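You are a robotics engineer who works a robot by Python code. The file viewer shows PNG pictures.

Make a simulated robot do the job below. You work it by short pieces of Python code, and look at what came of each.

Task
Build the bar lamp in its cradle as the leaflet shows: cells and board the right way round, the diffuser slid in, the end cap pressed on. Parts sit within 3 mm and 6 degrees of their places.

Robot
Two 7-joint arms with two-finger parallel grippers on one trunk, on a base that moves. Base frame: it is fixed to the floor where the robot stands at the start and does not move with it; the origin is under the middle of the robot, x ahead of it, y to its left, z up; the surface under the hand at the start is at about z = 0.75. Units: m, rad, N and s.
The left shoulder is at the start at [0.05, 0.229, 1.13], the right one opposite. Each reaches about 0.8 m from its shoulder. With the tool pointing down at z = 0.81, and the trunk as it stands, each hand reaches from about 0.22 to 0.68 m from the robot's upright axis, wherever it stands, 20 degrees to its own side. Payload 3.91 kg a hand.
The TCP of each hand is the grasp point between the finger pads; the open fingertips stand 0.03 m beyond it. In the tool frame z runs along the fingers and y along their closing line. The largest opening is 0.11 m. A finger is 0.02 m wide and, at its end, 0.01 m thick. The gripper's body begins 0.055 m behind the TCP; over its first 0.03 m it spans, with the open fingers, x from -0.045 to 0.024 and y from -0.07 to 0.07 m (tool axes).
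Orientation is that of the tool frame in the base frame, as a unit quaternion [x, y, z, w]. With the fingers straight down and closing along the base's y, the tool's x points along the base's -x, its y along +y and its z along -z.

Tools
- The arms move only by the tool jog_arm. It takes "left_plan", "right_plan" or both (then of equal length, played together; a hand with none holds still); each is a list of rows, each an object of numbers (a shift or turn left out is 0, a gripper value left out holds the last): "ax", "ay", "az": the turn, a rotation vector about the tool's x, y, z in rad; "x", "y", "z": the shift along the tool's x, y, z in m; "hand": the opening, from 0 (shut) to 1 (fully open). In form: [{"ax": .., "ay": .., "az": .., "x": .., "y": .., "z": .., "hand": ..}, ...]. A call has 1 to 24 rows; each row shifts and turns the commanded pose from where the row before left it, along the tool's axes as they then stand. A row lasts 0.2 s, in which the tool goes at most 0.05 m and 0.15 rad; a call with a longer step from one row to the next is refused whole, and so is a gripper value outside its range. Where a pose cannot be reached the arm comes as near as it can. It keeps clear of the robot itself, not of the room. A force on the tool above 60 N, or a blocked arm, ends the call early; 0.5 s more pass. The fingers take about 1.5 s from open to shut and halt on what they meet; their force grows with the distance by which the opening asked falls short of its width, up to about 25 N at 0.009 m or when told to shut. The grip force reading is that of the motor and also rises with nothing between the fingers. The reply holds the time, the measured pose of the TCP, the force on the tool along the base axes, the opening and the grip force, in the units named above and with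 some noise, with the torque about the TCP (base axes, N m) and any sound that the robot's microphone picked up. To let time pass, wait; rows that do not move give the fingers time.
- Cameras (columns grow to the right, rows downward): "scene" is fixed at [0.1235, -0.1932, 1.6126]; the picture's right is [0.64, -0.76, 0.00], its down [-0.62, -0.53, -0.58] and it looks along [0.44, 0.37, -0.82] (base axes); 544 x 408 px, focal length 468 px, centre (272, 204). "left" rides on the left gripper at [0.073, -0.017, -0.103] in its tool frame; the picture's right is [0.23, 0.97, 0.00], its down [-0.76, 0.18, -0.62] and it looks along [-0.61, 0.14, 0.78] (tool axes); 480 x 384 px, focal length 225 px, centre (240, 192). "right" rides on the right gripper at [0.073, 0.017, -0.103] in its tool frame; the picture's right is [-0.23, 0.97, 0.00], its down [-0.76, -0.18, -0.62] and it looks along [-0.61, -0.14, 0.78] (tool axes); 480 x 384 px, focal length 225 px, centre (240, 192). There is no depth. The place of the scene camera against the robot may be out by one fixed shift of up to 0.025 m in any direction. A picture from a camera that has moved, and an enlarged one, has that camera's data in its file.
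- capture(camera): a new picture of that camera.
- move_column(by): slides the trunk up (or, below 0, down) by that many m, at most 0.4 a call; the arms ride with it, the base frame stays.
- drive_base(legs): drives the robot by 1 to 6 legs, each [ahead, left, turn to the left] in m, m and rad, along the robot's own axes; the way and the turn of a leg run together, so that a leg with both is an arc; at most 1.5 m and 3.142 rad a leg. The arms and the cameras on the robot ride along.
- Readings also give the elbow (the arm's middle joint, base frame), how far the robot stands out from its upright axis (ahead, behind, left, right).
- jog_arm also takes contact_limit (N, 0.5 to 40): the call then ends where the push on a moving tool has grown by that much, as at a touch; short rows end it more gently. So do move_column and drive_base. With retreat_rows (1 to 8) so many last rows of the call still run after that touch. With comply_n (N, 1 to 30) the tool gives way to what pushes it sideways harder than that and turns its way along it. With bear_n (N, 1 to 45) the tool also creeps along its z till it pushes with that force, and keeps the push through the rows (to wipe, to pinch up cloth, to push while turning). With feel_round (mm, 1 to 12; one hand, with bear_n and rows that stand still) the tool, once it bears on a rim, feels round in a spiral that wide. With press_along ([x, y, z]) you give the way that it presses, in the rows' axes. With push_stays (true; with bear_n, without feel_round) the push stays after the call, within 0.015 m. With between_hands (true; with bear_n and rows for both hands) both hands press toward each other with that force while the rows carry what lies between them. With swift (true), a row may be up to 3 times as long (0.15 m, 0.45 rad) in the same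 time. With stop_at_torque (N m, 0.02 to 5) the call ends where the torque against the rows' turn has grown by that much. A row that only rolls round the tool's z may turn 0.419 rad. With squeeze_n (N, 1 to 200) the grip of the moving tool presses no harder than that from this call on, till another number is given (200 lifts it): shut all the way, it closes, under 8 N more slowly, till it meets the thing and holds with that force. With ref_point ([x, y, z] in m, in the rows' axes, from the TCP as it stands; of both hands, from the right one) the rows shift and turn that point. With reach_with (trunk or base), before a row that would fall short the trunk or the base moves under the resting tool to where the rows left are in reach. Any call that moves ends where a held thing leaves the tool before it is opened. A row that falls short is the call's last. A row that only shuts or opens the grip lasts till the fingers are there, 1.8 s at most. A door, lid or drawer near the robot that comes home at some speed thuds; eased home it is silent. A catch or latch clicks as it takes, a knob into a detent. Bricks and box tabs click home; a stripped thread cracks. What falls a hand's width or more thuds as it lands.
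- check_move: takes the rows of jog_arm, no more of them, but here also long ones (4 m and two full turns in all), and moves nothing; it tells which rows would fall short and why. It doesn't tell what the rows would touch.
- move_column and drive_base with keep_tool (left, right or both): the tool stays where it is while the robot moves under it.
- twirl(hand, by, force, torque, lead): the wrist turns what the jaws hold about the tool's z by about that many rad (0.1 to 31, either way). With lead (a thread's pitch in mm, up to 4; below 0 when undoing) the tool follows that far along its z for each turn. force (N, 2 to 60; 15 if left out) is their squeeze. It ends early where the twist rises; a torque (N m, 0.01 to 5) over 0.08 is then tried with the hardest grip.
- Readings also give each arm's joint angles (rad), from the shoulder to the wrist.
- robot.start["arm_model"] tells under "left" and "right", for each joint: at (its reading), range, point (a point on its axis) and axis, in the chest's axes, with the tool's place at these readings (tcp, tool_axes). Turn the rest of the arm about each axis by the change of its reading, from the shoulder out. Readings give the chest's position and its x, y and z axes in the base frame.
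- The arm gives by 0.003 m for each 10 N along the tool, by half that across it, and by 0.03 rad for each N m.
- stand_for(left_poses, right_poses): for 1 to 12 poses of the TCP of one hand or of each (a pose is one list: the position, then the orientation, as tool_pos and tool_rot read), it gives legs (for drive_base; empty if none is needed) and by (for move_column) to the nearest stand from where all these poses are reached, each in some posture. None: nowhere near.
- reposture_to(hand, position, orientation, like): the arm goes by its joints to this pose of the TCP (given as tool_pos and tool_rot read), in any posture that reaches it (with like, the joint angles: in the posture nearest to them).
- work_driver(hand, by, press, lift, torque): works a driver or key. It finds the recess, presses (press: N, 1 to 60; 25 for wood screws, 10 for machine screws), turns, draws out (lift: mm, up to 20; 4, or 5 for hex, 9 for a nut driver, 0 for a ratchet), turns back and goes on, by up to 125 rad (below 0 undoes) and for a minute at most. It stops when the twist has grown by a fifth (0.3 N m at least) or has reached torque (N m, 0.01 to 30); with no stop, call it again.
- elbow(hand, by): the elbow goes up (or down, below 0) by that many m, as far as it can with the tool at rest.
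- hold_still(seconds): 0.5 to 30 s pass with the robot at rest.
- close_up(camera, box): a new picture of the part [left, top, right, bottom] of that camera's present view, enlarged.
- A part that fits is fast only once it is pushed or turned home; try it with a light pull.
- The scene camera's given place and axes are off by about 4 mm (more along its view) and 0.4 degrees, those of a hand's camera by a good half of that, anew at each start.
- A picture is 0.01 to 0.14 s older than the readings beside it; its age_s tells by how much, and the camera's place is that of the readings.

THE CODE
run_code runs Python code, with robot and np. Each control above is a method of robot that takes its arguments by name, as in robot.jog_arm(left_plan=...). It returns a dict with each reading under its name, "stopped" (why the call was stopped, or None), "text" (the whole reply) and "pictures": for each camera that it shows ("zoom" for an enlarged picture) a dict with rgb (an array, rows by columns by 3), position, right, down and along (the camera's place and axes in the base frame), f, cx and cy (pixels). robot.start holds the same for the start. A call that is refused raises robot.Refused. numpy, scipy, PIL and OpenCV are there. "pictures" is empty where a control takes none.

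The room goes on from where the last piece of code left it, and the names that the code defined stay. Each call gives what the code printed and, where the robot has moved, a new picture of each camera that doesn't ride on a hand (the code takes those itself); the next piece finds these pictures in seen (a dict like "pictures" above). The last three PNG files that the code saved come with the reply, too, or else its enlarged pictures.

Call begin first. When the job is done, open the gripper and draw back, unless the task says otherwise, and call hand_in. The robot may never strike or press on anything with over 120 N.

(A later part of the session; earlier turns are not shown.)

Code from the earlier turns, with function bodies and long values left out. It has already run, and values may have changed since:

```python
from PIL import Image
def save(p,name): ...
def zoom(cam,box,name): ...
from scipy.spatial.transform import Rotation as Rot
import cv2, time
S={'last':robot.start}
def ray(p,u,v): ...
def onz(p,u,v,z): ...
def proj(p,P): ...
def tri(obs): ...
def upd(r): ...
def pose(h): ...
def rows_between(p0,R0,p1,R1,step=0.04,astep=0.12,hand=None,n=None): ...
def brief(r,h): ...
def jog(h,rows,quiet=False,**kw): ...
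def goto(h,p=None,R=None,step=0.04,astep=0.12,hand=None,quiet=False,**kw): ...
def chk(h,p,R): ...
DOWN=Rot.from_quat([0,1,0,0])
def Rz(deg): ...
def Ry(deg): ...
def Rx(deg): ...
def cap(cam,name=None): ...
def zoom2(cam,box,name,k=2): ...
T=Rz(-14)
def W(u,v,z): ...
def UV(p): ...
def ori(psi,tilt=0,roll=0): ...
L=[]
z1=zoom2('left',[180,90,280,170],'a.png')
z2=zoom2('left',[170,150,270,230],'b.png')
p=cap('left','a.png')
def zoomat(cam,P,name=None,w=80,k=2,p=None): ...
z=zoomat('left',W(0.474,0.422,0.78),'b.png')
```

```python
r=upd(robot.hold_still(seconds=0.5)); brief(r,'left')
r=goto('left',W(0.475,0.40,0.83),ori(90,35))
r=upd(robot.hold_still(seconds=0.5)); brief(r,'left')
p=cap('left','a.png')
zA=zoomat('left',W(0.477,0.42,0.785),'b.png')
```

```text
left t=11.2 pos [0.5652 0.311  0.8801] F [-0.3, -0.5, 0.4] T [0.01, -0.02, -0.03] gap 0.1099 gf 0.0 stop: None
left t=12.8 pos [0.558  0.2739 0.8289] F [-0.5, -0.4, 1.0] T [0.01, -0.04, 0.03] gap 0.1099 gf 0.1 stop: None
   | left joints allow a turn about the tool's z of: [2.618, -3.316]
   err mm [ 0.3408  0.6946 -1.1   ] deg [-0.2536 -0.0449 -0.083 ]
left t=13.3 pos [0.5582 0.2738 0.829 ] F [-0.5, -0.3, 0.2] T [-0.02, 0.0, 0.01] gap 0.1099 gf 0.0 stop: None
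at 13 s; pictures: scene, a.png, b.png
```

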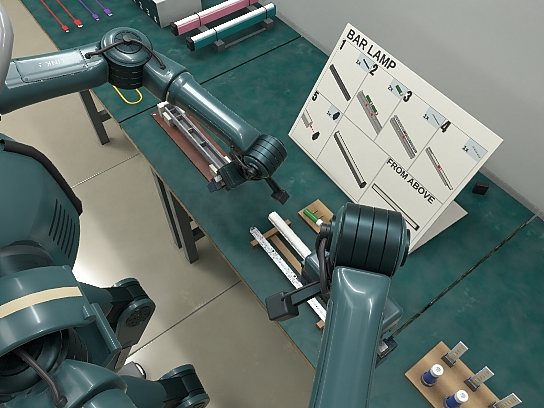

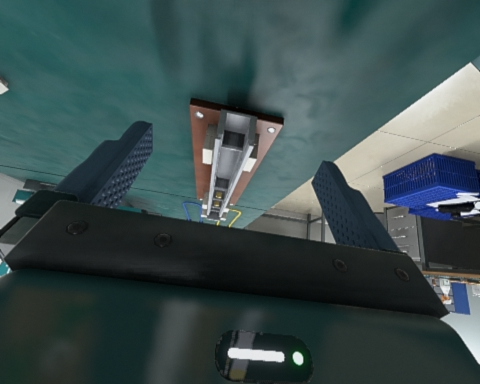

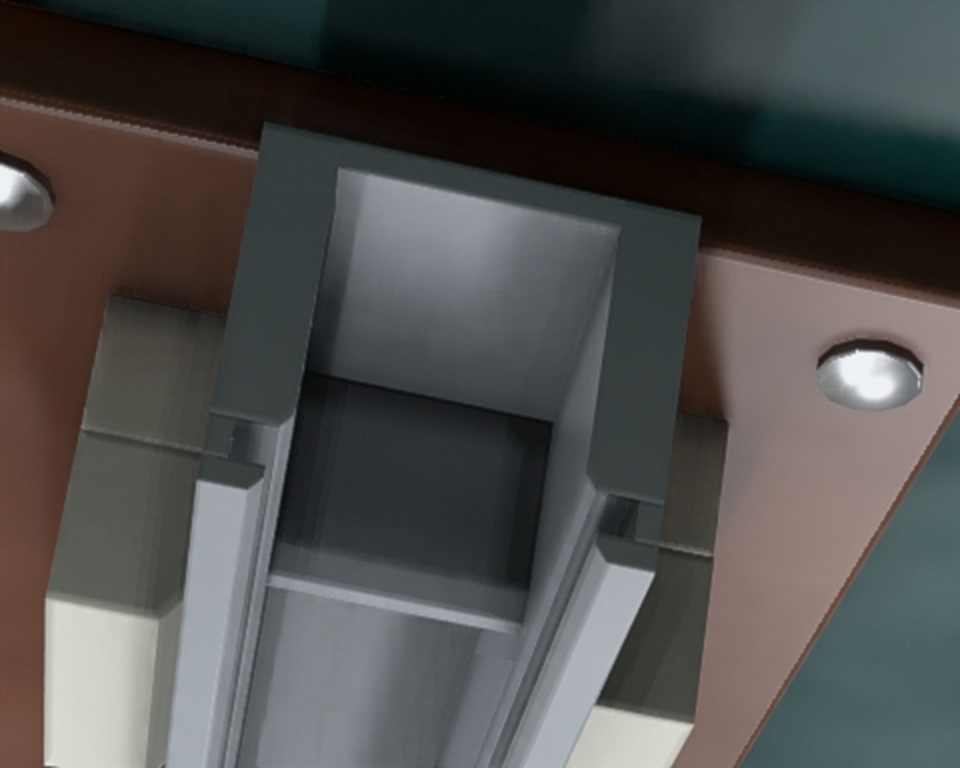

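```python
M0={'p1':onz(z1,531/2,220/2,0.772),'m1':onz(z1,483/2,502/2,0.772),'m2':onz(z2,511/2,268/2,0.772)}
M0['p2']=M0['p1']+M0['m2']-M0['m1']
for k,v in M0.items(): print(k,UV(v))
def redblob(z,P,rad=0.007):
    im=np.asarray(z['rgb']).astype(float); c=proj(z,P); dist=np.linalg.norm(np.array(P)-z['position']); rp=rad*z['f']/dist
    red=im[...,0]-(im[...,1]+im[...,2])/2
    yy,xx=np.mgrid[:im.shape[0],:im.shape[1]]
    win=(xx-c[0])**2+(yy-c[1])**2<rp**2
    m=((red>32)&(im[...,0]>1.55*im[...,1])&win).astype(np.uint8)
    n,lab,st,cen=cv2.connectedComponentsWithStats(m)
    if n<2: return None
    i=1+np.argmax(st[1:,4]); 
    return cen[i]+0.5,st[i,4]*(dist/z['f'])**2*1e6
VIEWS={'left':[],'right':[]}
def view(h,p,R,pts=M0,tag=''):
    goto(h,p,R,quiet=True); upd(robot.hold_still(seconds=0.5))
    full=cap(h); d={'full':full,'z':{},'tag':tag,'tool':pose(h)}
    for k,P in pts.items():
        c=proj(full,P)
        if 5<c[0]<475 and 5<c[1]<215:
            d['z'][k]=zoomat(h,P,p=full)
    VIEWS[h].append(d)
    print(tag,UV(pose(h)[0]),{k:redblob(z,pts[k]) for k,z in d['z'].items() if k in M0})
    return d
view('left',W(0.475,0.52,0.88),ori(90),tag='a')
view('left',W(0.48,0.63,0.86),ori(90),tag='b')
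view('left',W(0.48,0.66,0.95),ori(90),tag='c')
d=view('left',W(0.48,0.62,0.86),ori(90,-25),tag='d')
save(d['full'],'a.png'); save(d['z']['p2'],'b.png')
```

```text
p1 [0.4763 0.5691 0.772 ]
m1 [0.4744 0.6067 0.772 ]
m2 [0.473  0.6629 0.772 ]
p2 [0.4749 0.6252 0.772 ]
a [0.4756 0.5203 0.8801] {'p1': (array([235.6991, 196.2195]), np.float64(7.25176181555545)), 'm1': (array([238.5521, 198.6146]), np.float64(3.7071493983661328)), 'p2': None}
b [0.4801 0.6304 0.861 ] {'p1': (array([247.6188, 188.9982]), np.float64(21.97283264710774)), 'm1': (array([244.0823, 190.943 ]), np.float64(5.106061871303534)), 'm2': (array([243.553 , 189.4139]), np.float64(3.9784007348467476)), 'p2': (array([242.6429, 187.9134]), np.float64(13.5176204354993))}
c [0.48   0.6611 0.9508] {'m1': (array([239.8354, 194.5759]), np.float64(6.90098101108197)), 'm2': (array([241.5885, 194.0664]), np.float64(5.2593823156209805)), 'p2': (array([239.6935, 190.0688]), np.float64(18.968127636518496))}
d [0.4792 0.6181 0.8597] {'p1': (array([248.5969, 201.2301]), np.float64(14.573381700700946)), 'm1': (array([246.3095, 198.9048]), np.float64(4.1815018933671)), 'm2': (array([246.2103, 197.6103]), np.float64(3.9526674112855424)), 'p2': (array([243.6734, 198.9435]), np.float64(12.532315539290666))}
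at 20 s; pictures: scene, a.png, b.png
```

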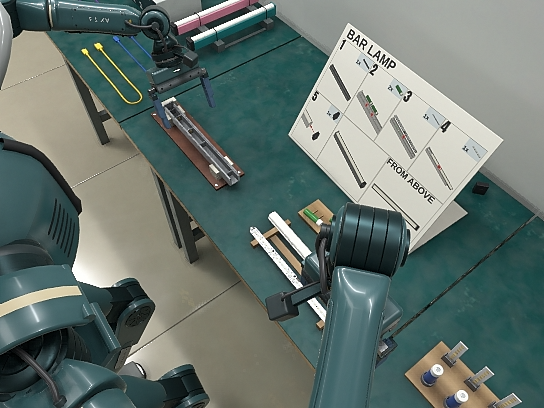

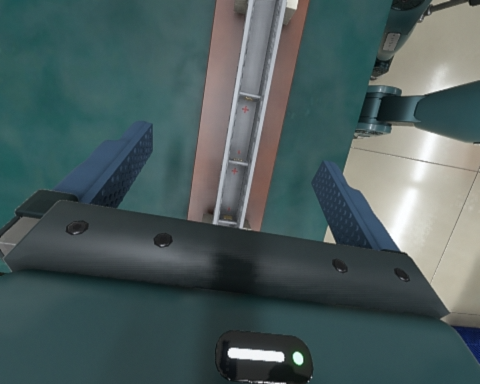

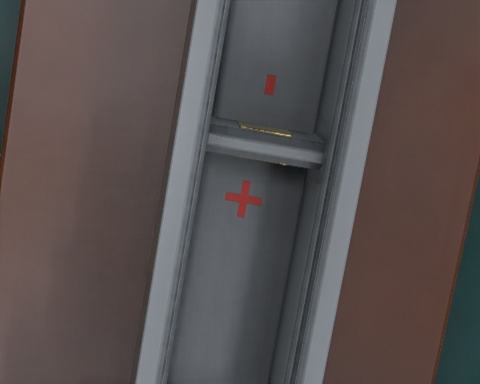

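```python
view('left',W(0.48,0.60,0.89),ori(135),tag='e0')
view('left',W(0.425,0.62,0.88),ori(180),tag='e')
view('left',W(0.47,0.60,0.88),ori(180,-20),tag='e2')
d=view('left',W(0.475,0.60,0.87),ori(270),tag='f'); save(d['full'],'a.png')
view('left',W(0.475,0.57,0.93),ori(270),tag='g')
d=view('left',W(0.475,0.63,0.87),ori(270,-15),tag='h'); save(d['z']['p2'],'b.png')
```

```text
e0 [0.4793 0.6008 0.8904] {'p1': (array([248.6359, 189.8613]), np.float64(15.506490892757371)), 'm1': (array([247.134 , 189.0163]), np.float64(4.611106649351647)), 'm2': (array([244.8984, 189.8821]), np.float64(4.279607102191542)), 'p2': (array([244.17  , 188.4275]), np.float64(12.486067062421455))}
e [0.4261 0.6192 0.8788] {'p1': (array([231.6476, 191.2034]), np.float64(19.69515518441868)), 'm1': (array([230.0602, 192.1888]), np.float64(6.063329646522838)), 'm2': (array([229.4   , 191.8241]), np.float64(7.25513828521721)), 'p2': (array([232.4082, 194.8896]), np.float64(19.914506433882917))}
e2 [0.4704 0.6013 0.8803] {'p1': (array([231.6935, 196.8825]), np.float64(13.427094323080402)), 'm1': (array([228.4118, 197.3529]), np.float64(4.036726144546956)), 'm2': (array([222.5903, 198.571 ]), np.float64(4.750568643945648)), 'p2': (array([229.0011, 194.6628]), np.float64(13.99533422468164))}
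f [0.4749 0.6004 0.8702] {'p1': (array([229.2599, 191.2506]), np.float64(12.080772493491024)), 'm1': (array([226.7171, 190.2429]), np.float64(4.313253117692667)), 'm2': (array([227.5444, 190.6905]), np.float64(7.032682003316227)), 'p2': (array([229.7409, 193.6527]), np.float64(16.79509484960427))}
g [0.4743 0.57   0.93  ] {'p1': (array([227.4605, 188.9974]), np.float64(15.370289134597371)), 'm1': (array([226.037 , 186.4012]), np.float64(6.169623104095346)), 'p2': (array([227.8243, 185.8953]), np.float64(22.214351944755265))}
h [0.4763 0.6292 0.8706] {'p1': (array([230.6551, 190.7133]), np.float64(11.502059137683773)), 'm1': (array([231.645 , 192.7214]), np.float64(3.708183168361566)), 'm2': (array([229.6694, 188.3579]), np.float64(4.743408425068637)), 'p2': (array([233.1215, 188.6599]), np.float64(13.416349169739183))}
at 33 s; pictures: scene, a.png, b.png
```

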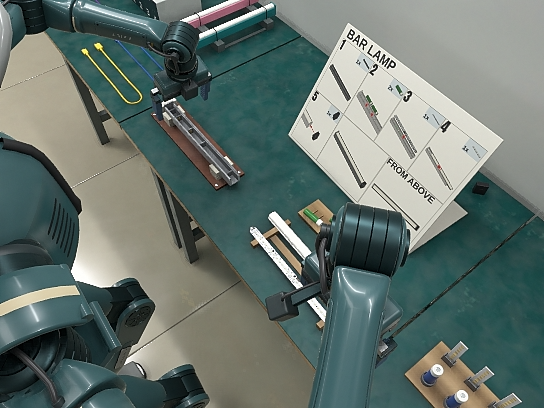

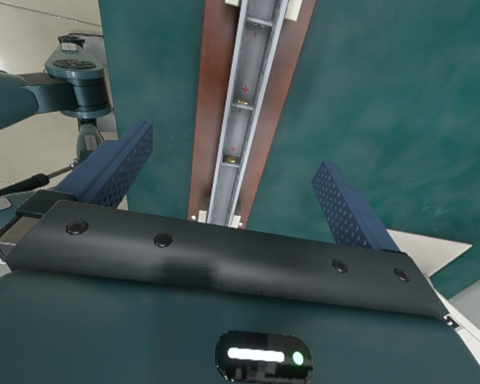

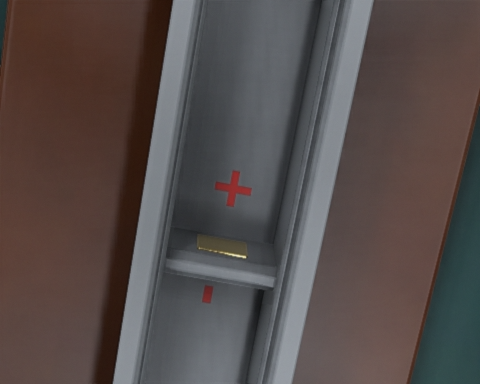

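```python
from scipy.optimize import least_squares
def camRt(p):
    R=np.array([p['right'],p['down'],p['along']]).T; U_,_,V_=np.linalg.svd(R); return U_@V_,np.array(p['position'],float)
def corr(p,d):
    R,t=camRt(p); R2=R@Rot.from_rotvec(d[:3]).as_matrix(); q=dict(p); q['position']=t+R@d[3:6]; q['right'],q['down'],q['along']=R2.T; return q
def calib(h,keys,skip=()):
    obs=[]
    for d in VIEWS[h]:
        for k,z in d['z'].items():
            if k not in keys or (d['tag'],k) in skip: continue
            b=redblob(z,M0[k])
            if b is None: continue
            obs.append((d['tag'],k,z,b[0]))
    def res(x):
        out=[]
        for t,k,z,uv in obs:
            P=x[6+3*keys.index(k):9+3*keys.index(k)]; q=corr(z,x[:6])
            out+=list((proj(q,P)-uv)*np.linalg.norm(P-q['position'])/z['f']*1000)
        return np.r_[out,x[:3]/0.005*0.2,x[3:6]/0.003*0.2]
    x0=np.r_[np.zeros(6),np.concatenate([M0[k] for k in keys])]
    s=least_squares(res,x0,loss='soft_l1',f_scale=0.3,x_scale=0.001)
    rr=res(s.x)[:-6].reshape(-1,2)
    for o,e in zip(obs,rr): print(o[0],o[1],e.round(2),end='; ')
    print('\nrot deg',np.degrees(s.x[:3]),'t mm',s.x[3:6]*1000,'rms',rr.std())
    for i,k in enumerate(keys): print(k,UV(s.x[6+3*i:9+3*i]))
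    return s.x
x=calib('left',['p1','m1','p2','m2'],skip=[('a','p1')])
CAL={'left':x[:6]}
```

```text
a m1 [ 1.4  -0.23]; b p1 [-0.06 -0.27]; b m1 [-0.07  0.19]; b m2 [-0.12  0.05]; b p2 [-0.05 -0.04]; c m1 [-0.14 -0.08]; c m2 [-0.2  -0.06]; c p2 [-0.14 -0.12]; d p1 [-0.45 -0.47]; d m1 [-0.34 -0.35]; d m2 [-0.33 -0.46]; d p2 [-0.28 -0.45]; e0 p1 [-1.09  0.64]; e0 m1 [-1.17  1.04]; e0 m2 [-1.23  0.82]; e0 p2 [-1.06  0.78]; e p1 [-0.07  0.18]; e m1 [0.22 0.27]; e m2 [0.57 0.15]; e p2 [0.31 0.29]; e2 p1 [0.84 0.51]; e2 m1 [0.97 0.67]; e2 m2 [1.37 0.75]; e2 p2 [1.09 0.73]; f p1 [-0.03 -0.89]; f m1 [ 0.09 -0.85]; f m2 [ 0.09 -1.13]; f p2 [-0.01 -1.06]; g p1 [ 0.24 -0.17]; g m1 [ 0.39 -0.1 ]; g p2 [ 0.27 -0.14]; h p1 [-0.01  0.14]; h m1 [0.03 0.09]; h m2 [-0.09 -0.08]; h p2 [-0.07 -0.04]; 
rot deg [0.2437 0.1337 0.2991] t mm [-0.3777 -0.1648  2.6276] rms 0.5734426223240836
p1 [0.4751 0.5691 0.7693]
m1 [0.4733 0.6071 0.7702]
p2 [0.4739 0.6253 0.7694]
m2 [0.4721 0.6632 0.7693]
at 33 s; pictures: none, as the robot has not moved
```

```python
def C(p,h='left'): return corr(p,CAL[h])
zB=z
for n,(a,b) in dict(botL=((231,273),(265,123)),botR=((585,351),(701,218)),lipL=((206,372),(197,479)),lipR=((599,453),(655,572)),wallL=((209,351),(211,410)),wallR=((597,434),(663,503)),flL=((292,296),(338,168)),flR=((522,346),(620,228)),ribL=((226,703),(269,584)),ribR=((452,748),(521,632))).items():
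    X,e=tri([(C(zB),a[0]/2,a[1]/2),(C(zA),b[0]/2,b[1]/2)]); print(n,UV(X),np.round(e,1))
```

```text
botL [0.4919 0.4216 0.7692] [1.4 1.7]
botR [0.4652 0.4209 0.7693] [1.4 1.7]
lipL [0.4921 0.4218 0.7934] [1.6 1.9]
lipR [0.4653 0.4208 0.7937] [1.4 1.7]
wallL [0.4921 0.4217 0.7889] [2.3 2.7]
wallR [0.4653 0.421  0.7891] [0.9 1.1]
flL [0.4872 0.4216 0.7711] [1.5 1.9]
flR [0.47   0.4212 0.7711] [1.5 1.9]
ribL [0.4865 0.4471 0.7855] [2.4 2.6]
ribR [0.4693 0.4467 0.7854] [2.2 2.5]
at 33 s; pictures: none, as the robot has not moved
```

```python
from PIL import ImageDraw
class Frame:
    def __init__(s,u,v,yaw): s.o=W(u,v,0); s.R=Rz(-14+yaw); s.yaw=yaw; s.u=u; s.v=v
    def w(s,a,b,z): return s.o+s.R.apply([a,b,z])
    def l(s,p): return s.R.inv().apply(np.array(p)-s.o)
H=Frame(0.4786,0.4213,1.3)
TF=Frame(0,0,0)
def ortho(pics,F,a0,a1,b0,b1,z,res=0.0001,name=None,grid=0.005,lines=True):
    # picture: columns = b (decreasing to the right), rows = a (decreasing downward)  -> as seen from the robot
    nb=int(round((b1-b0)/res)); na=int(round((a1-a0)/res))
    B,A=np.meshgrid(b1-(np.arange(nb)+.5)*res,a1-(np.arange(na)+.5)*res)
    P=F.o+np.stack([A,B,np.full_like(A,z)],-1)@F.R.as_matrix().T
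    out=np.zeros((na,nb,3),np.uint8); best=np.full((na,nb),-1e9)
    for p in pics:
        d=P-p['position']; zz=d@np.array(p['along'])
        uu=p['cx']+p['f']*(d@np.array(p['right']))/zz-.5; vv=p['cy']+p['f']*(d@np.array(p['down']))/zz-.5
        im=np.asarray(p['rgb']).astype(np.uint8); hh,ww=im.shape[:2]
        m=np.minimum(np.minimum(uu,ww-1-uu),np.minimum(vv,hh-1-vv)); sel=(m>0)&(m>best)&(zz>0)
        w=cv2.remap(im,uu.astype(np.float32),vv.astype(np.float32),cv2.INTER_CUBIC); out[sel]=w[sel]; best[sel]=m[sel]
    I=Image.fromarray(out); D=ImageDraw.Draw(I)
    for a in np.arange(np.ceil(a0/grid)*grid,a1,grid):
        y=(a1-a)/res; D.line([0,y,14,y],fill=(255,255,0)); D.text((16,y-5),'%.0f'%(a*1000),fill=(255,255,0))
        if lines:
            for b in np.arange(np.ceil(b0/grid)*grid,b1,grid):
                x=(b1-b)/res; D.line([x-2,y,x+2,y],fill=(255,0,255)); D.line([x,y-2,x,y+2],fill=(255,0,255))
    for b in np.arange(np.ceil(b0/grid)*grid,b1,grid):
        x=(b1-b)/res; D.line([x,0,x,10],fill=(255,255,0)); D.text((x-8,11),'%.0f'%(b*1000),fill=(255,255,0))
    if name: I.save(name)
    return I
def stack(ims,name):
    w=max(i.width for i in ims); I=Image.new('RGB',(w,sum(i.height for i in ims))); y=0
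    for i in ims: I.paste(i,(0,y)); y+=i.height
    I.save(name)
vs={d['tag']:d for d in VIEWS['left']}
def zs(t): return [C(z) for z in vs[t]['z'].values()]
stack([ortho(zs(t),H,-0.018,0.018,0.125,0.265,0.7935) for t in ('b','h')],'a.png')
stack([ortho(zs(t),H,-0.018,0.018,0.125,0.265,0.785) for t in ('b','h')],'b.png')
```

```text
at 33 s; pictures: a.png, b.png
```

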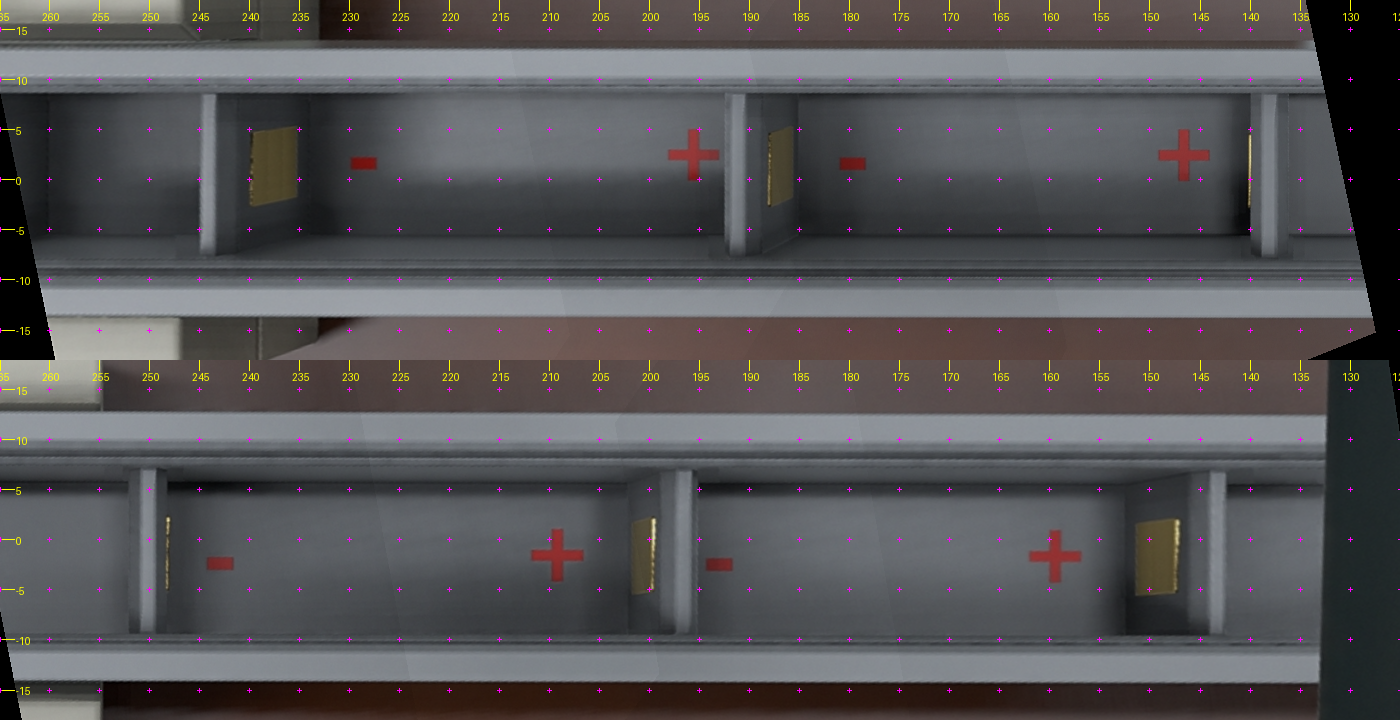

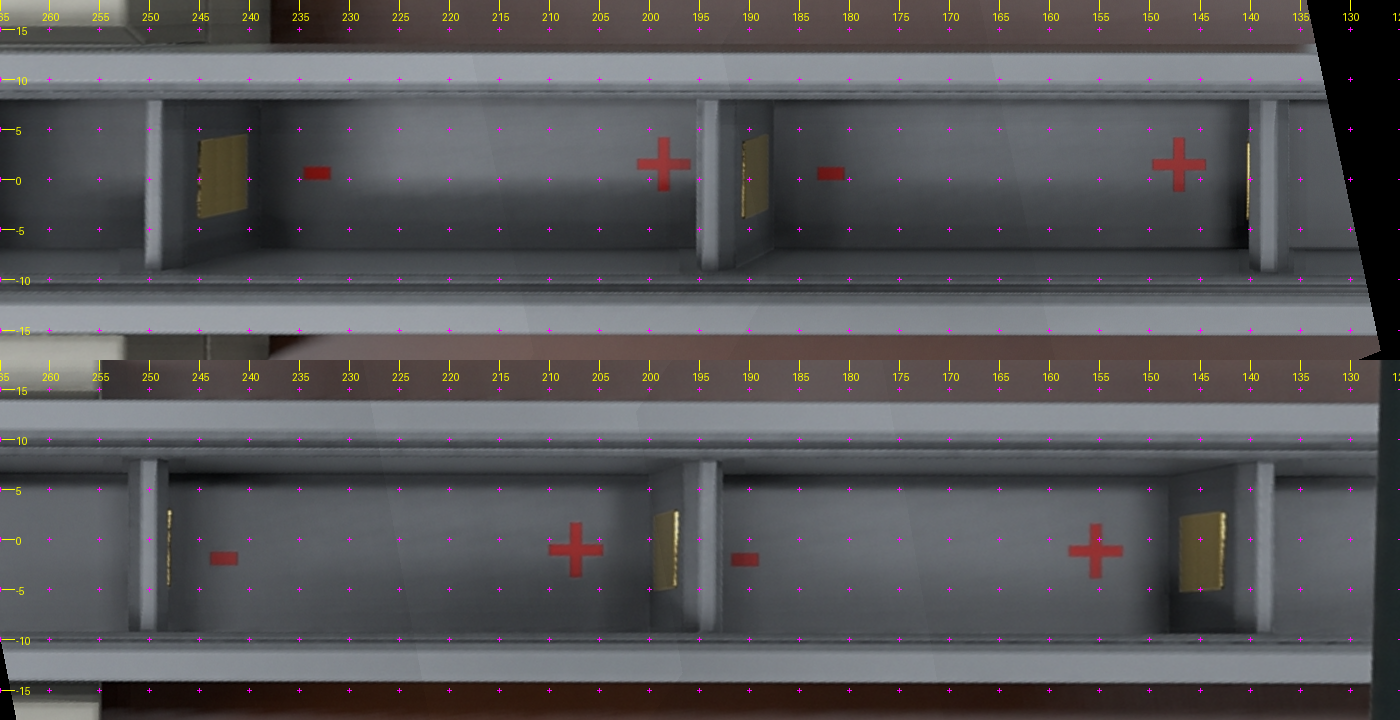

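```python
r=goto('left',W(0.40,0.55,0.95),ori(200))
r=goto('left',W(0.36,0.42,0.95),ori(180))
pa=cap('left'); Image.fromarray(pa['rgb']).resize((960,768),Image.LANCZOS).save('a.png')
r=goto('left',W(0.36,0.52,0.95),ori(180))
pb=cap('left'); Image.fromarray(pb['rgb']).resize((960,768),Image.LANCZOS).save('b.png')
```

```text
left t=35.8 pos [0.52   0.4383 0.9493] F [0.4, 0.7, -0.2] T [-0.01, 0.03, 0.02] gap 0.1099 gf 0.1 stop: None
   | left joints allow a turn about the tool's z of: [4.363, -1.571]
   err mm [-1.1753  1.4061 -0.7   ] deg [ 0.024  -0.4576 -0.1551]
left t=37.1 pos [0.4513 0.3206 0.9511] F [0.1, 0.4, -1.0] T [-0.01, 0.01, 0.0] gap 0.1099 gf 0.1 stop: None
   | left joints allow a turn about the tool's z of: [4.363, -1.396]
   err mm [0.3863 0.1677 1.1   ] deg [0.1556 0.3272 0.3327]
left t=38.1 pos [0.4752 0.4175 0.9495] F [0.0, -0.6, -1.2] T [0.01, 0.0, -0.03] gap 0.1099 gf 0.1 stop: None
   | left joints allow a turn about the tool's z of: [4.189, -1.745]
   err mm [ 0.0942  0.0381 -0.5   ] deg [-0.1557 -0.3273 -0.3638]
at 38 s; pictures: scene, a.png, b.png
```

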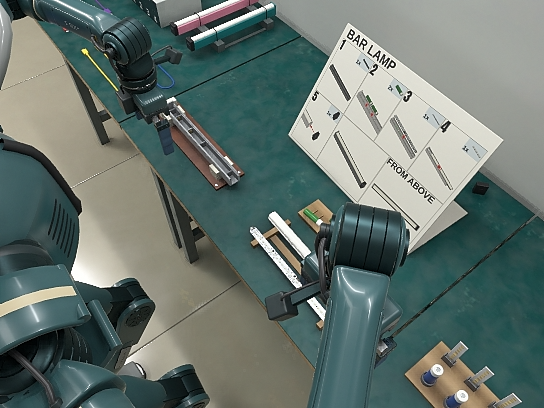

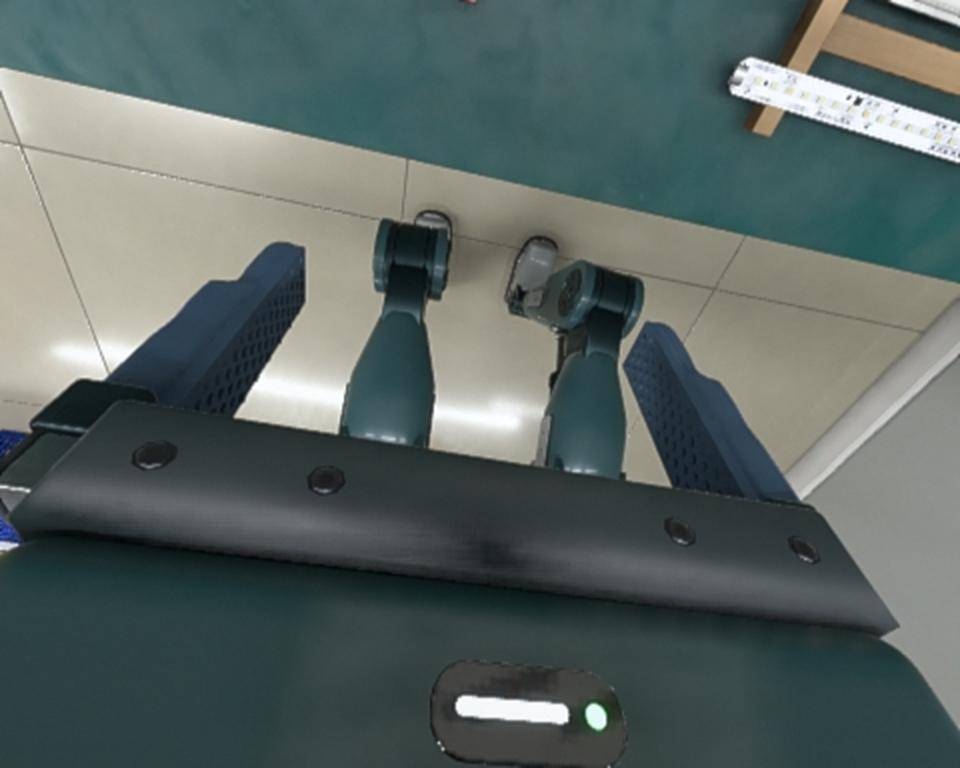

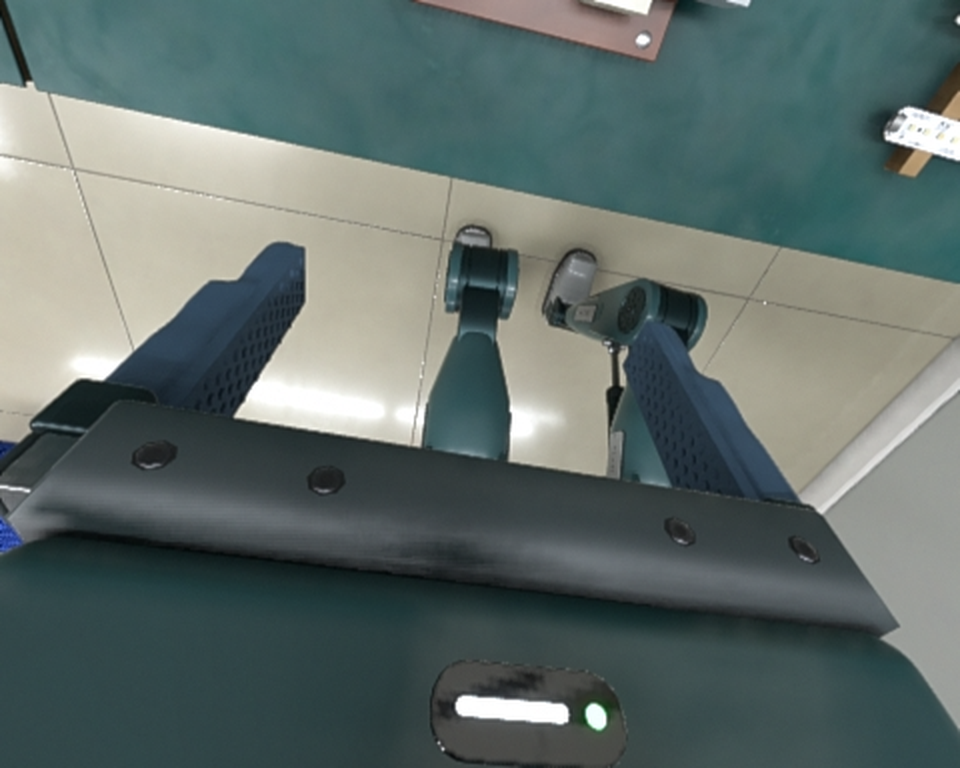

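```python
X,e=tri([(C(pa),412/2,222/2),(C(pb),484/2,247/2)]); print('knee',UV(X),e)
X,e=tri([(C(pa),432/2,210/2),(C(pb),473/2,225/2)]); print('toe',UV(X),e)
print(UV(onz(C(pa),408/2,159/2,0.75)),UV(onz(C(pb),451/2,178/2,0.75)),UV(onz(C(pb),780/2,246/2,0.75)))
print(UV(S['last']['chest position']))
def P7(p,R): return list(map(float,p))+list(map(float,R.as_quat()))
r=robot.stand_for(left_poses=[P7(W(0.602,0.196,0.80),ori(90)),P7(W(0.602,0.196,0.88),ori(90)),P7(W(0.474,0.70,0.83),ori(90)),P7(W(0.44,0.16,0.80),ori(90)),P7(W(0.474,0.56,0.82),ori(270)),P7(W(0.48,0.12,0.82),ori(90))]); print(r['text'])
r=robot.stand_for(right_poses=[P7(W(0.929,0.087,0.80),ori(90))]); print(r['text'])
```

```text
knee [0.2093 0.4753 0.4484] [0.7242982173107793, 0.7010465927830989]
toe [ 0.0732  0.4639 -0.0382] [0.20594242359998013, 0.20122655402377568]
[0.3589 0.4637 0.75  ] [0.3577 0.5358 0.75  ] [0.3634 0.3072 0.75  ]
[0.0004 0.3282 1.1332]
legs: [[0.15, -0.15, 0.0]]
by: 0.0
legs: [[0.15, -0.15, 0.0], [0.0, 0.0, 1.047]]
by: -0.1
at 38 s; pictures: scene
```

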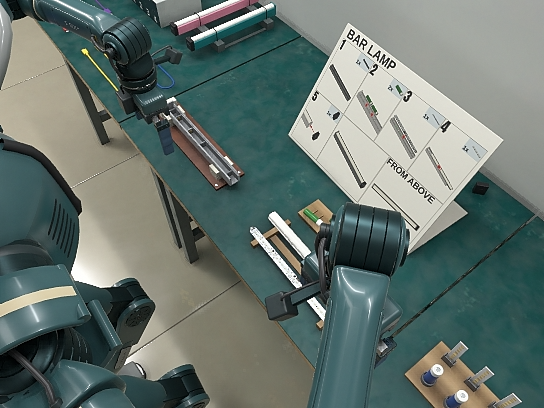

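```python
r=goto('left',W(0.40,0.52,0.97),ori(90))
r=goto('right',W(0.26,-0.12,1.06),ori(-20))
r=upd(robot.drive_base(legs=[[0.10,-0.09,0]])); print(r['text'])
print(UV(r['chest position']))
```

```text
left t=41.3 pos [0.5138 0.4076 0.9692] F [0.4, -0.6, -0.1] T [0.0, 0.02, -0.03] gap 0.1099 gf 0.0 stop: None
   | left joints allow a turn about the tool's z of: [2.443, -3.316]
   err mm [-0.1177 -0.185  -0.8   ] deg [-0.1919  0.4318  0.3531]
right t=42.5 pos [ 0.2235 -0.1795  1.0606] F [-0.2, 0.6, -0.2] T [-0.01, 0.0, 0.01] gap 0.11 gf 0.1 stop: None
   | right joints allow a turn about the tool's z of: [5.411, -0.524]
   err mm [ 0.2537 -0.1648  0.6   ] deg [ 0.1431  0.0761 -0.1886]
time_s: 44.2
left_tool_pos: [0.5882, 0.2958, 0.9693]
left_tool_rot: [-0.618, 0.786, 0.001, -0.004]
left_wrist_force: [0.2, 0.2, 1.0]
left_wrist_torque: [-0.01, 0.01, -0.05]
left_finger_gap: 0.1099
left_gripper_force: 0.0
left_joint angles: [1.581, 0.888, -1.492, 2.037, -1.518, 1.644, -0.415]
left_elbow: [0.5171, 0.5881, 1.1349]
right_tool_pos: [0.2992, -0.2909, 1.0607]
right_tool_rot: [0.294, 0.956, 0.0, -0.002]
right_wrist_force: [-0.2, -0.4, 0.8]
right_wrist_torque: [-0.01, -0.03, -0.02]
right_finger_gap: 0.11
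right_gripper_force: 0.1
right_joint angles: [1.595, 1.801, -1.161, 2.147, -1.326, 1.939, -2.4]
right_elbow: [0.022, -0.3139, 1.1402]
trunk travel left (down, up): [-0.352, 0.151]
robot x, y, heading: [0.1537, 0.2089, -0.243]
stands out: [0.471, 0.295, 0.517, 0.596]
chest position: [0.1533, 0.2071, 1.1328]
chest axes: [[0.9705, -0.2412, -0.0002], [0.2412, 0.9705, 0.0003], [0.0001, -0.0003, 1.0]]
[0.0986 0.238  1.1328]
at 44 s; pictures: scene
```

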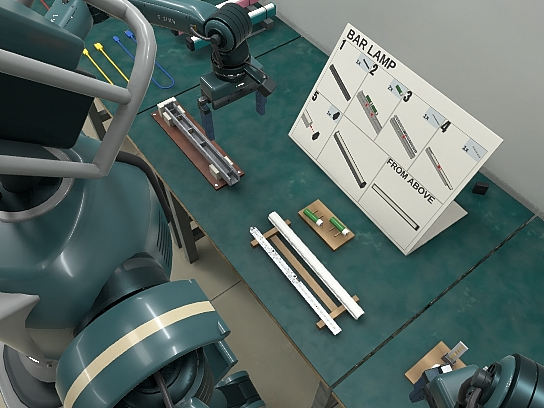

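```python
def settle(h='left',t=0.5):
    r=upd(robot.hold_still(seconds=t)); return r
r=goto('left',W(0.56,0.27,0.90),ori(90),hand=0.3)
jog('left',[{'hand':0.3}]*3)
p=cap('left','a.png')
zc1=zoomat('left',W(0.585,0.222,0.765),'b.png',w=130)
zf=zoom2('left',[170,110,310,222],'c.png')
```

```text
left t=45.7 pos [0.6084 0.1282 0.9002] F [-0.9, 0.0, 0.3] T [-0.01, -0.02, 0.01] gap 0.0329 gf 0.1 stop: None
   | left joints allow a turn about the tool's z of: [2.618, -3.316]
   err mm [-0.2845  1.6964  0.2   ] deg [-0.1412  0.1807  0.1019]
left t=46.4 pos [0.6085 0.1283 0.9004] F [-0.2, 0.3, -0.8] T [0.02, -0.01, 0.01] gap 0.0329 gf 0.1 stop: None
   | left joints allow a turn about the tool's z of: [2.618, -3.316]
at 46 s; pictures: scene, a.png, b.png, c.png
```

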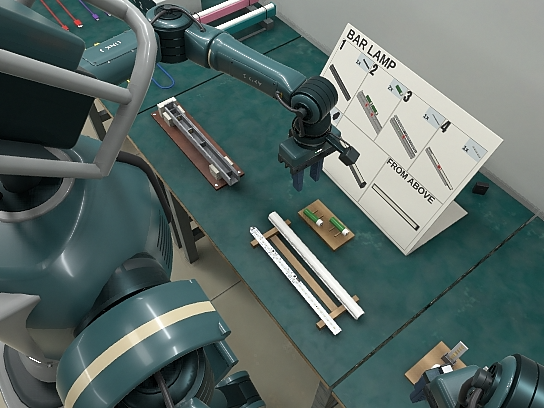

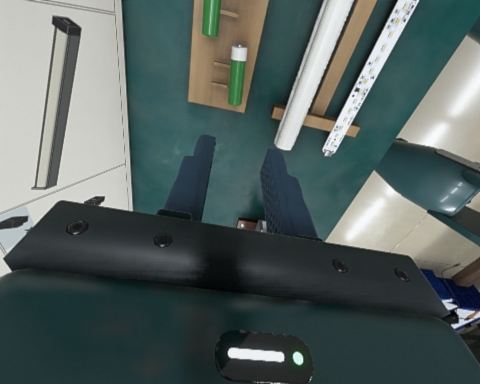

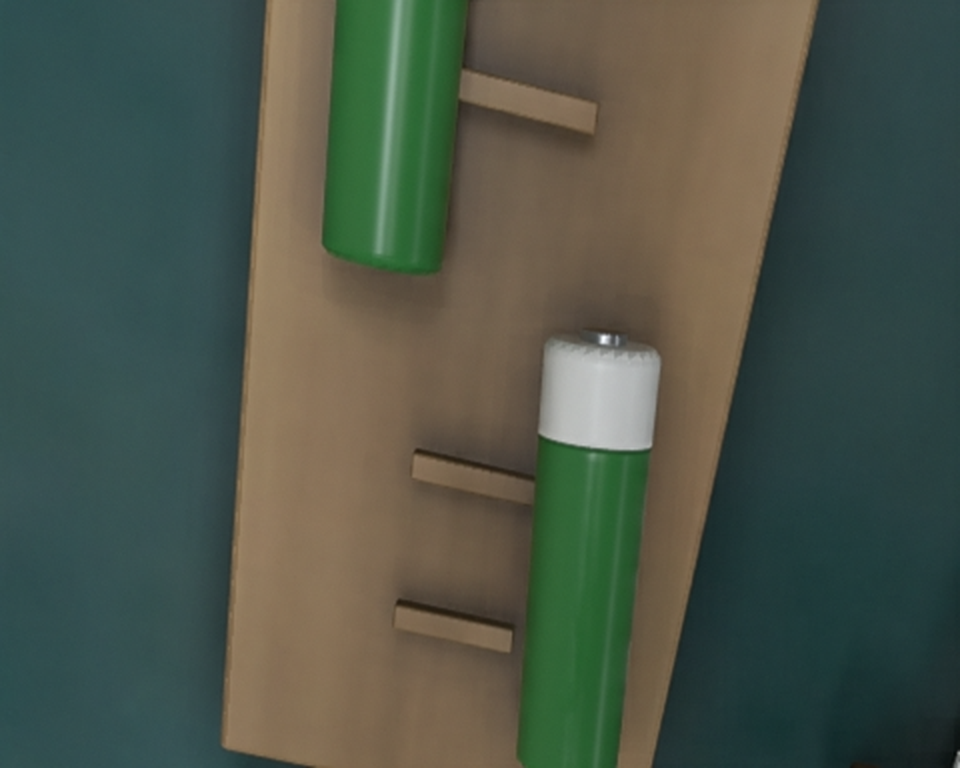

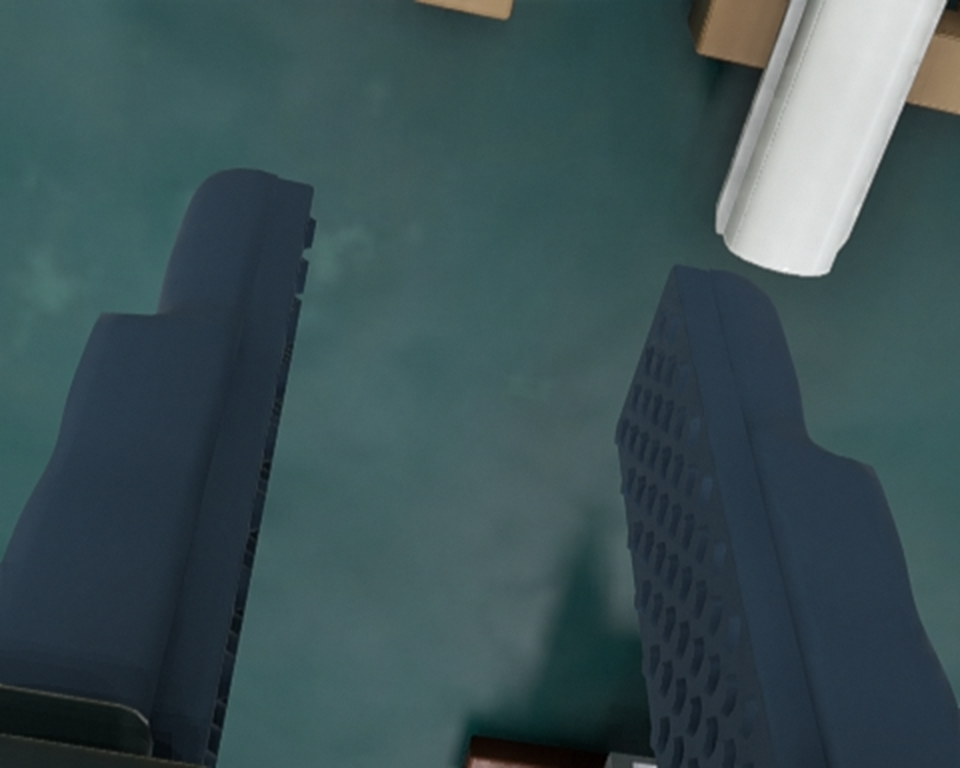

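```python
# nominal hand-eye from reported camera pose vs. reported tool pose
def handeye(h):
    Rs=[];ts=[]
    for d in VIEWS[h]:
        R,t=camRt(d['full']); p,Rt=d['tool']; Rs.append((Rt.inv()*Rot.from_matrix(R)).as_quat()); ts.append(Rt.inv().apply(t-p))
    return Rot.from_quat(Rs).mean(),np.mean(ts,0),np.std(ts,0)
HE={'left':handeye('left')}; print(HE['left'][0].as_matrix(),HE['left'][1:])
def toolof(p,h='left'):
    R,t=camRt(p); Rt=Rot.from_matrix(R)*HE[h][0].inv(); return t-Rt.apply(HE[h][1]),Rt
def intool(p,h='left'):
    pt,Rt=toolof(p,h); q=C(p,h); q['position']=Rt.inv().apply(q['position']-pt)
    for k in ('right','down','along'): q[k]=Rt.inv().apply(q[k])
    return q
q=intool(zf); print(q['position'])
for n,(a,b) in dict(L=(313,187),R=(675,265),Rfar=(615,441)).items(): print(n,onz(q,a/2,b/2,0.03))
r=goto('left',W(0.575,0.20,0.85),ori(90)); settle()
p=cap('left','a.png')
zc2=zoomat('left',W(0.585,0.222,0.765),'b.png',w=130)
```

```text
[[ 0.2276 -0.7617 -0.6067]
 [ 0.9738  0.1774  0.1425]
 [-0.0009 -0.6232  0.7821]] (array([ 0.0727, -0.0174, -0.103 ]), array([0.0006, 0.001 , 0.0009]))
[ 0.0711 -0.0174 -0.1009]
L [ 0.0094 -0.0179  0.03  ]
R [0.0092 0.0164 0.03  ]
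Rfar [-0.0111  0.0165  0.03  ]
left t=47.5 pos [0.6062 0.0524 0.8492] F [0.2, -0.5, 0.0] T [-0.02, 0.02, 0.02] gap 0.0329 gf 0.2 stop: None
   | left joints allow a turn about the tool's z of: [2.618, -3.665]
   err mm [-0.1044 -2.5541 -0.8   ] deg [ 0.3019 -0.2003  0.0313]
at 48 s; pictures: scene, a.png, b.png
```

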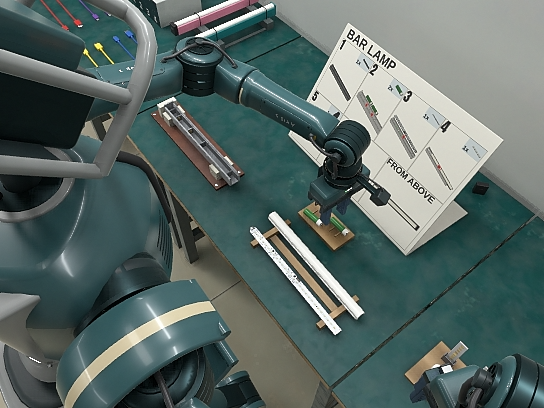

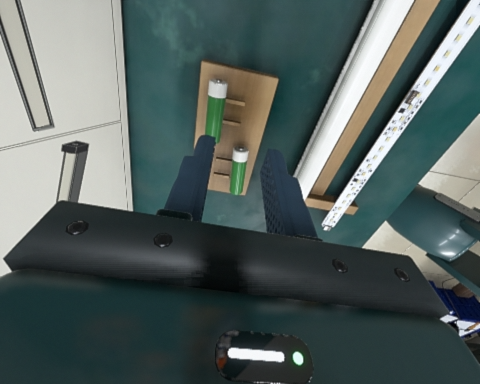

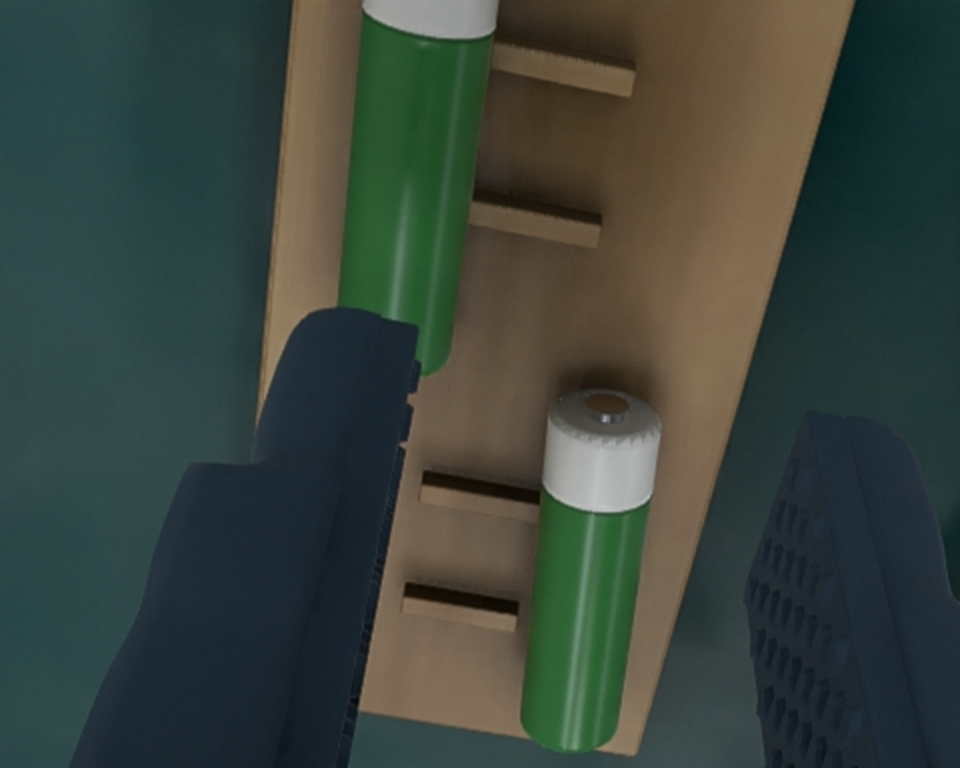

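```python
for d in VIEWS['left']:
    R,t=camRt(d['full']); p,Rt=d['tool']
    print(d['tag'],Rt.inv().apply(t-p)*1000, np.degrees((Rt*HE['left'][0]*Rot.from_matrix(R).inv()).as_rotvec()), 'world diff',(t-p-Rt.apply([0.073,-0.017,-0.103]))*1000)
import copy
V0=VIEWS['left']
V1=[]
for d in V0:
    p,Rt=d['tool']; Rc=(Rt*HE['left'][0]).as_matrix(); e={'tag':d['tag'],'z':{}}
    for k,z in d['z'].items():
        q=dict(z); q['position']=p+Rt.apply(HE['left'][1]); q['right'],q['down'],q['along']=Rc.T; e['z'][k]=q
    V1.append(e)
VIEWS['tmp']=V1
x1=calib('tmp',['p1','m1','p2','m2'],skip=[('a','p1')])
```

```text
a [  71.9811  -17.9032 -104.292 ] [-0.122   0.0045 -0.0765] world diff [1.1259 0.7611 1.2947]
b [  73.1018  -16.2778 -101.9952] [-0.0563 -0.13   -0.0525] world diff [-0.7241  0.0748 -1.0059]
c [  72.8177  -15.9214 -102.1327] [0.1606 0.1425 0.1422] world diff [-1.0103  0.4298 -0.8623]
d [  71.6209  -16.3026 -103.8281] [ 0.0333 -0.0138 -0.0896] world diff [-0.2805  1.7226  0.1676]
e0 [  73.2756  -16.5772 -101.4441] [ 0.0861 -0.0323 -0.0341] world diff [-0.2226 -0.4528 -1.556 ]
e [  72.2412  -19.0654 -103.8046] [ 0.0466  0.0497 -0.0156] world diff [-0.2259  2.1895  0.8026]
e2 [  72.5363  -18.1299 -104.2044] [ 0.0289 -0.0158  0.0551] world diff [-0.5482  1.2976  0.9787]
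f [  72.2981  -17.7426 -102.6082] [ 0.1085 -0.0262  0.0547] world diff [-0.8909 -0.4959 -0.3976]
g [  73.3561  -18.0174 -103.2868] [-0.074  -0.0399 -0.0201] world diff [-0.9038  0.5915  0.278 ]
h [  73.4792  -18.0117 -102.6127] [ 0.0549 -0.0807  0.0264] world diff [-0.8452  0.7941 -0.2411]
a m1 [-0.06  1.88]; b p1 [0.85 0.07]; b m1 [ 0.93 -0.26]; b m2 [0.86 0.12]; b p2 [0.87 0.01]; c m1 [ 0.02 -0.05]; c m2 [-0.14 -0.19]; c p2 [-0.06  0.02]; d p1 [-0.18 -0.05]; d m1 [-0.06 -0.08]; d m2 [-0.02  0.21]; d p2 [-0.02  0.06]; e0 p1 [-0.38 -0.24]; e0 m1 [-0.14 -0.38]; e0 m2 [-0.11 -0.12]; e0 p2 [-0.13 -0.16]; e p1 [-1.23 -0.03]; e m1 [-1.16 -0.07]; e m2 [-0.86 -0.14]; e p2 [-1.04 -0.02]; e2 p1 [0.55 0.21]; e2 m1 [0.52 0.19]; e2 m2 [0.56 0.12]; e2 p2 [0.47 0.2 ]; f p1 [-0.01  0.6 ]; f m1 [-0.02  0.36]; f m2 [0.08 1.35]; f p2 [0.05 0.72]; g p1 [ 0.45 -0.01]; g m1 [ 0.4 -0.1]; g p2 [0.5  0.08]; h p1 [-0.28 -0.11]; h m1 [-0.31 -0.69]; h m2 [-0.23 -0.57]; h p2 [-0.23 -0.54]; 
rot deg [0.7128 0.1662 0.1246] t mm [-0.1405  2.8549  0.9549] rms 0.5068214091876995
p1 [0.476  0.5692 0.773 ]
m1 [0.474  0.6069 0.7726]
p2 [0.4746 0.6251 0.7733]
m2 [0.4727 0.6627 0.7733]
at 48 s; pictures: none, as the robot has not moved
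```

```python
def gray(z): return cv2.cvtColor(np.asarray(z['rgb']).astype(np.uint8),cv2.COLOR_RGB2GRAY).astype(np.float32)
ref=None
for i in range(6):
    r=settle(t=2.0); z=robot.close_up(camera='left',box=[195,70,275,134])['pictures']['zoom']
    g=gray(z)
    if ref is None: ref=g
    sh,_=cv2.phaseCorrelate(ref,g,cv2.createHanningWindow(g.shape[::-1],cv2.CV_32F))
    print(r['left_tool_pos'],toolof(z)[0],np.round(sh,2),r['chest position'])
```

```text
[0.6064, 0.0525, 0.8495] [0.6052 0.053  0.8502] [-0.  0.] [0.1535, 0.2069, 1.1328]
[0.6064, 0.0525, 0.8495] [0.6052 0.053  0.8502] [-0.05 -0.02] [0.1535, 0.2069, 1.1328]
[0.6064, 0.0525, 0.8495] [0.6053 0.053  0.8502] [-0.06 -0.03] [0.1535, 0.2069, 1.1328]
[0.6064, 0.0525, 0.8495] [0.6053 0.053  0.8502] [-0.01 -0.01] [0.1535, 0.2069, 1.1328]
[0.6064, 0.0525, 0.8495] [0.6053 0.053  0.8502] [-0.02 -0.03] [0.1535, 0.2069, 1.1328]
[0.6064, 0.0525, 0.8495] [0.6053 0.053  0.8502] [-0.02 -0.1 ] [0.1535, 0.2069, 1.1328]
at 60 s; pictures: scene, 144_zoom.png, 146_zoom.png, 148_zoom.png
```

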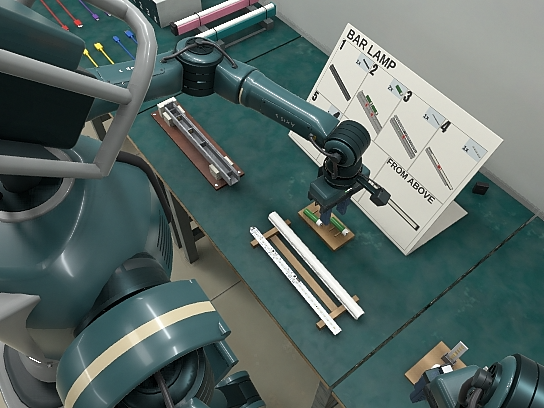

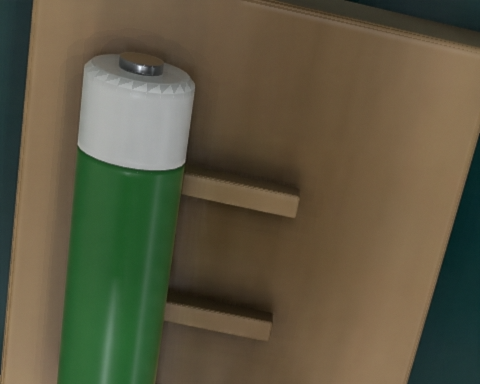

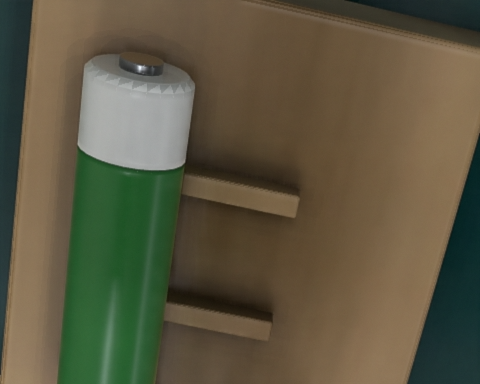

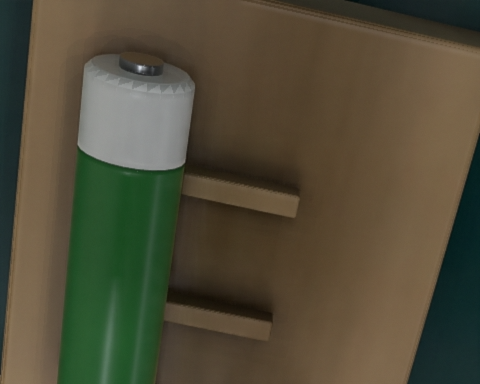

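```python
r=goto('left',W(0.56,0.25,0.87),ori(90),quiet=True)
jog('left',[{'hand':1.0}]*2); settle()
fa=zoom2('left',[110,100,190,164],'a.png'); fb=zoom2('left',[285,140,365,204],'b.png')
print(S['last']['left_finger_gap'])
```

```text
left t=62.3 pos [0.604  0.1076 0.8706] F [0.2, -0.2, -0.3] T [0.04, 0.0, -0.01] gap 0.11 gf 0.1 stop: None
   | left joints allow a turn about the tool's z of: [2.618, -3.316]
0.11
at 63 s; pictures: scene, a.png, b.png
```

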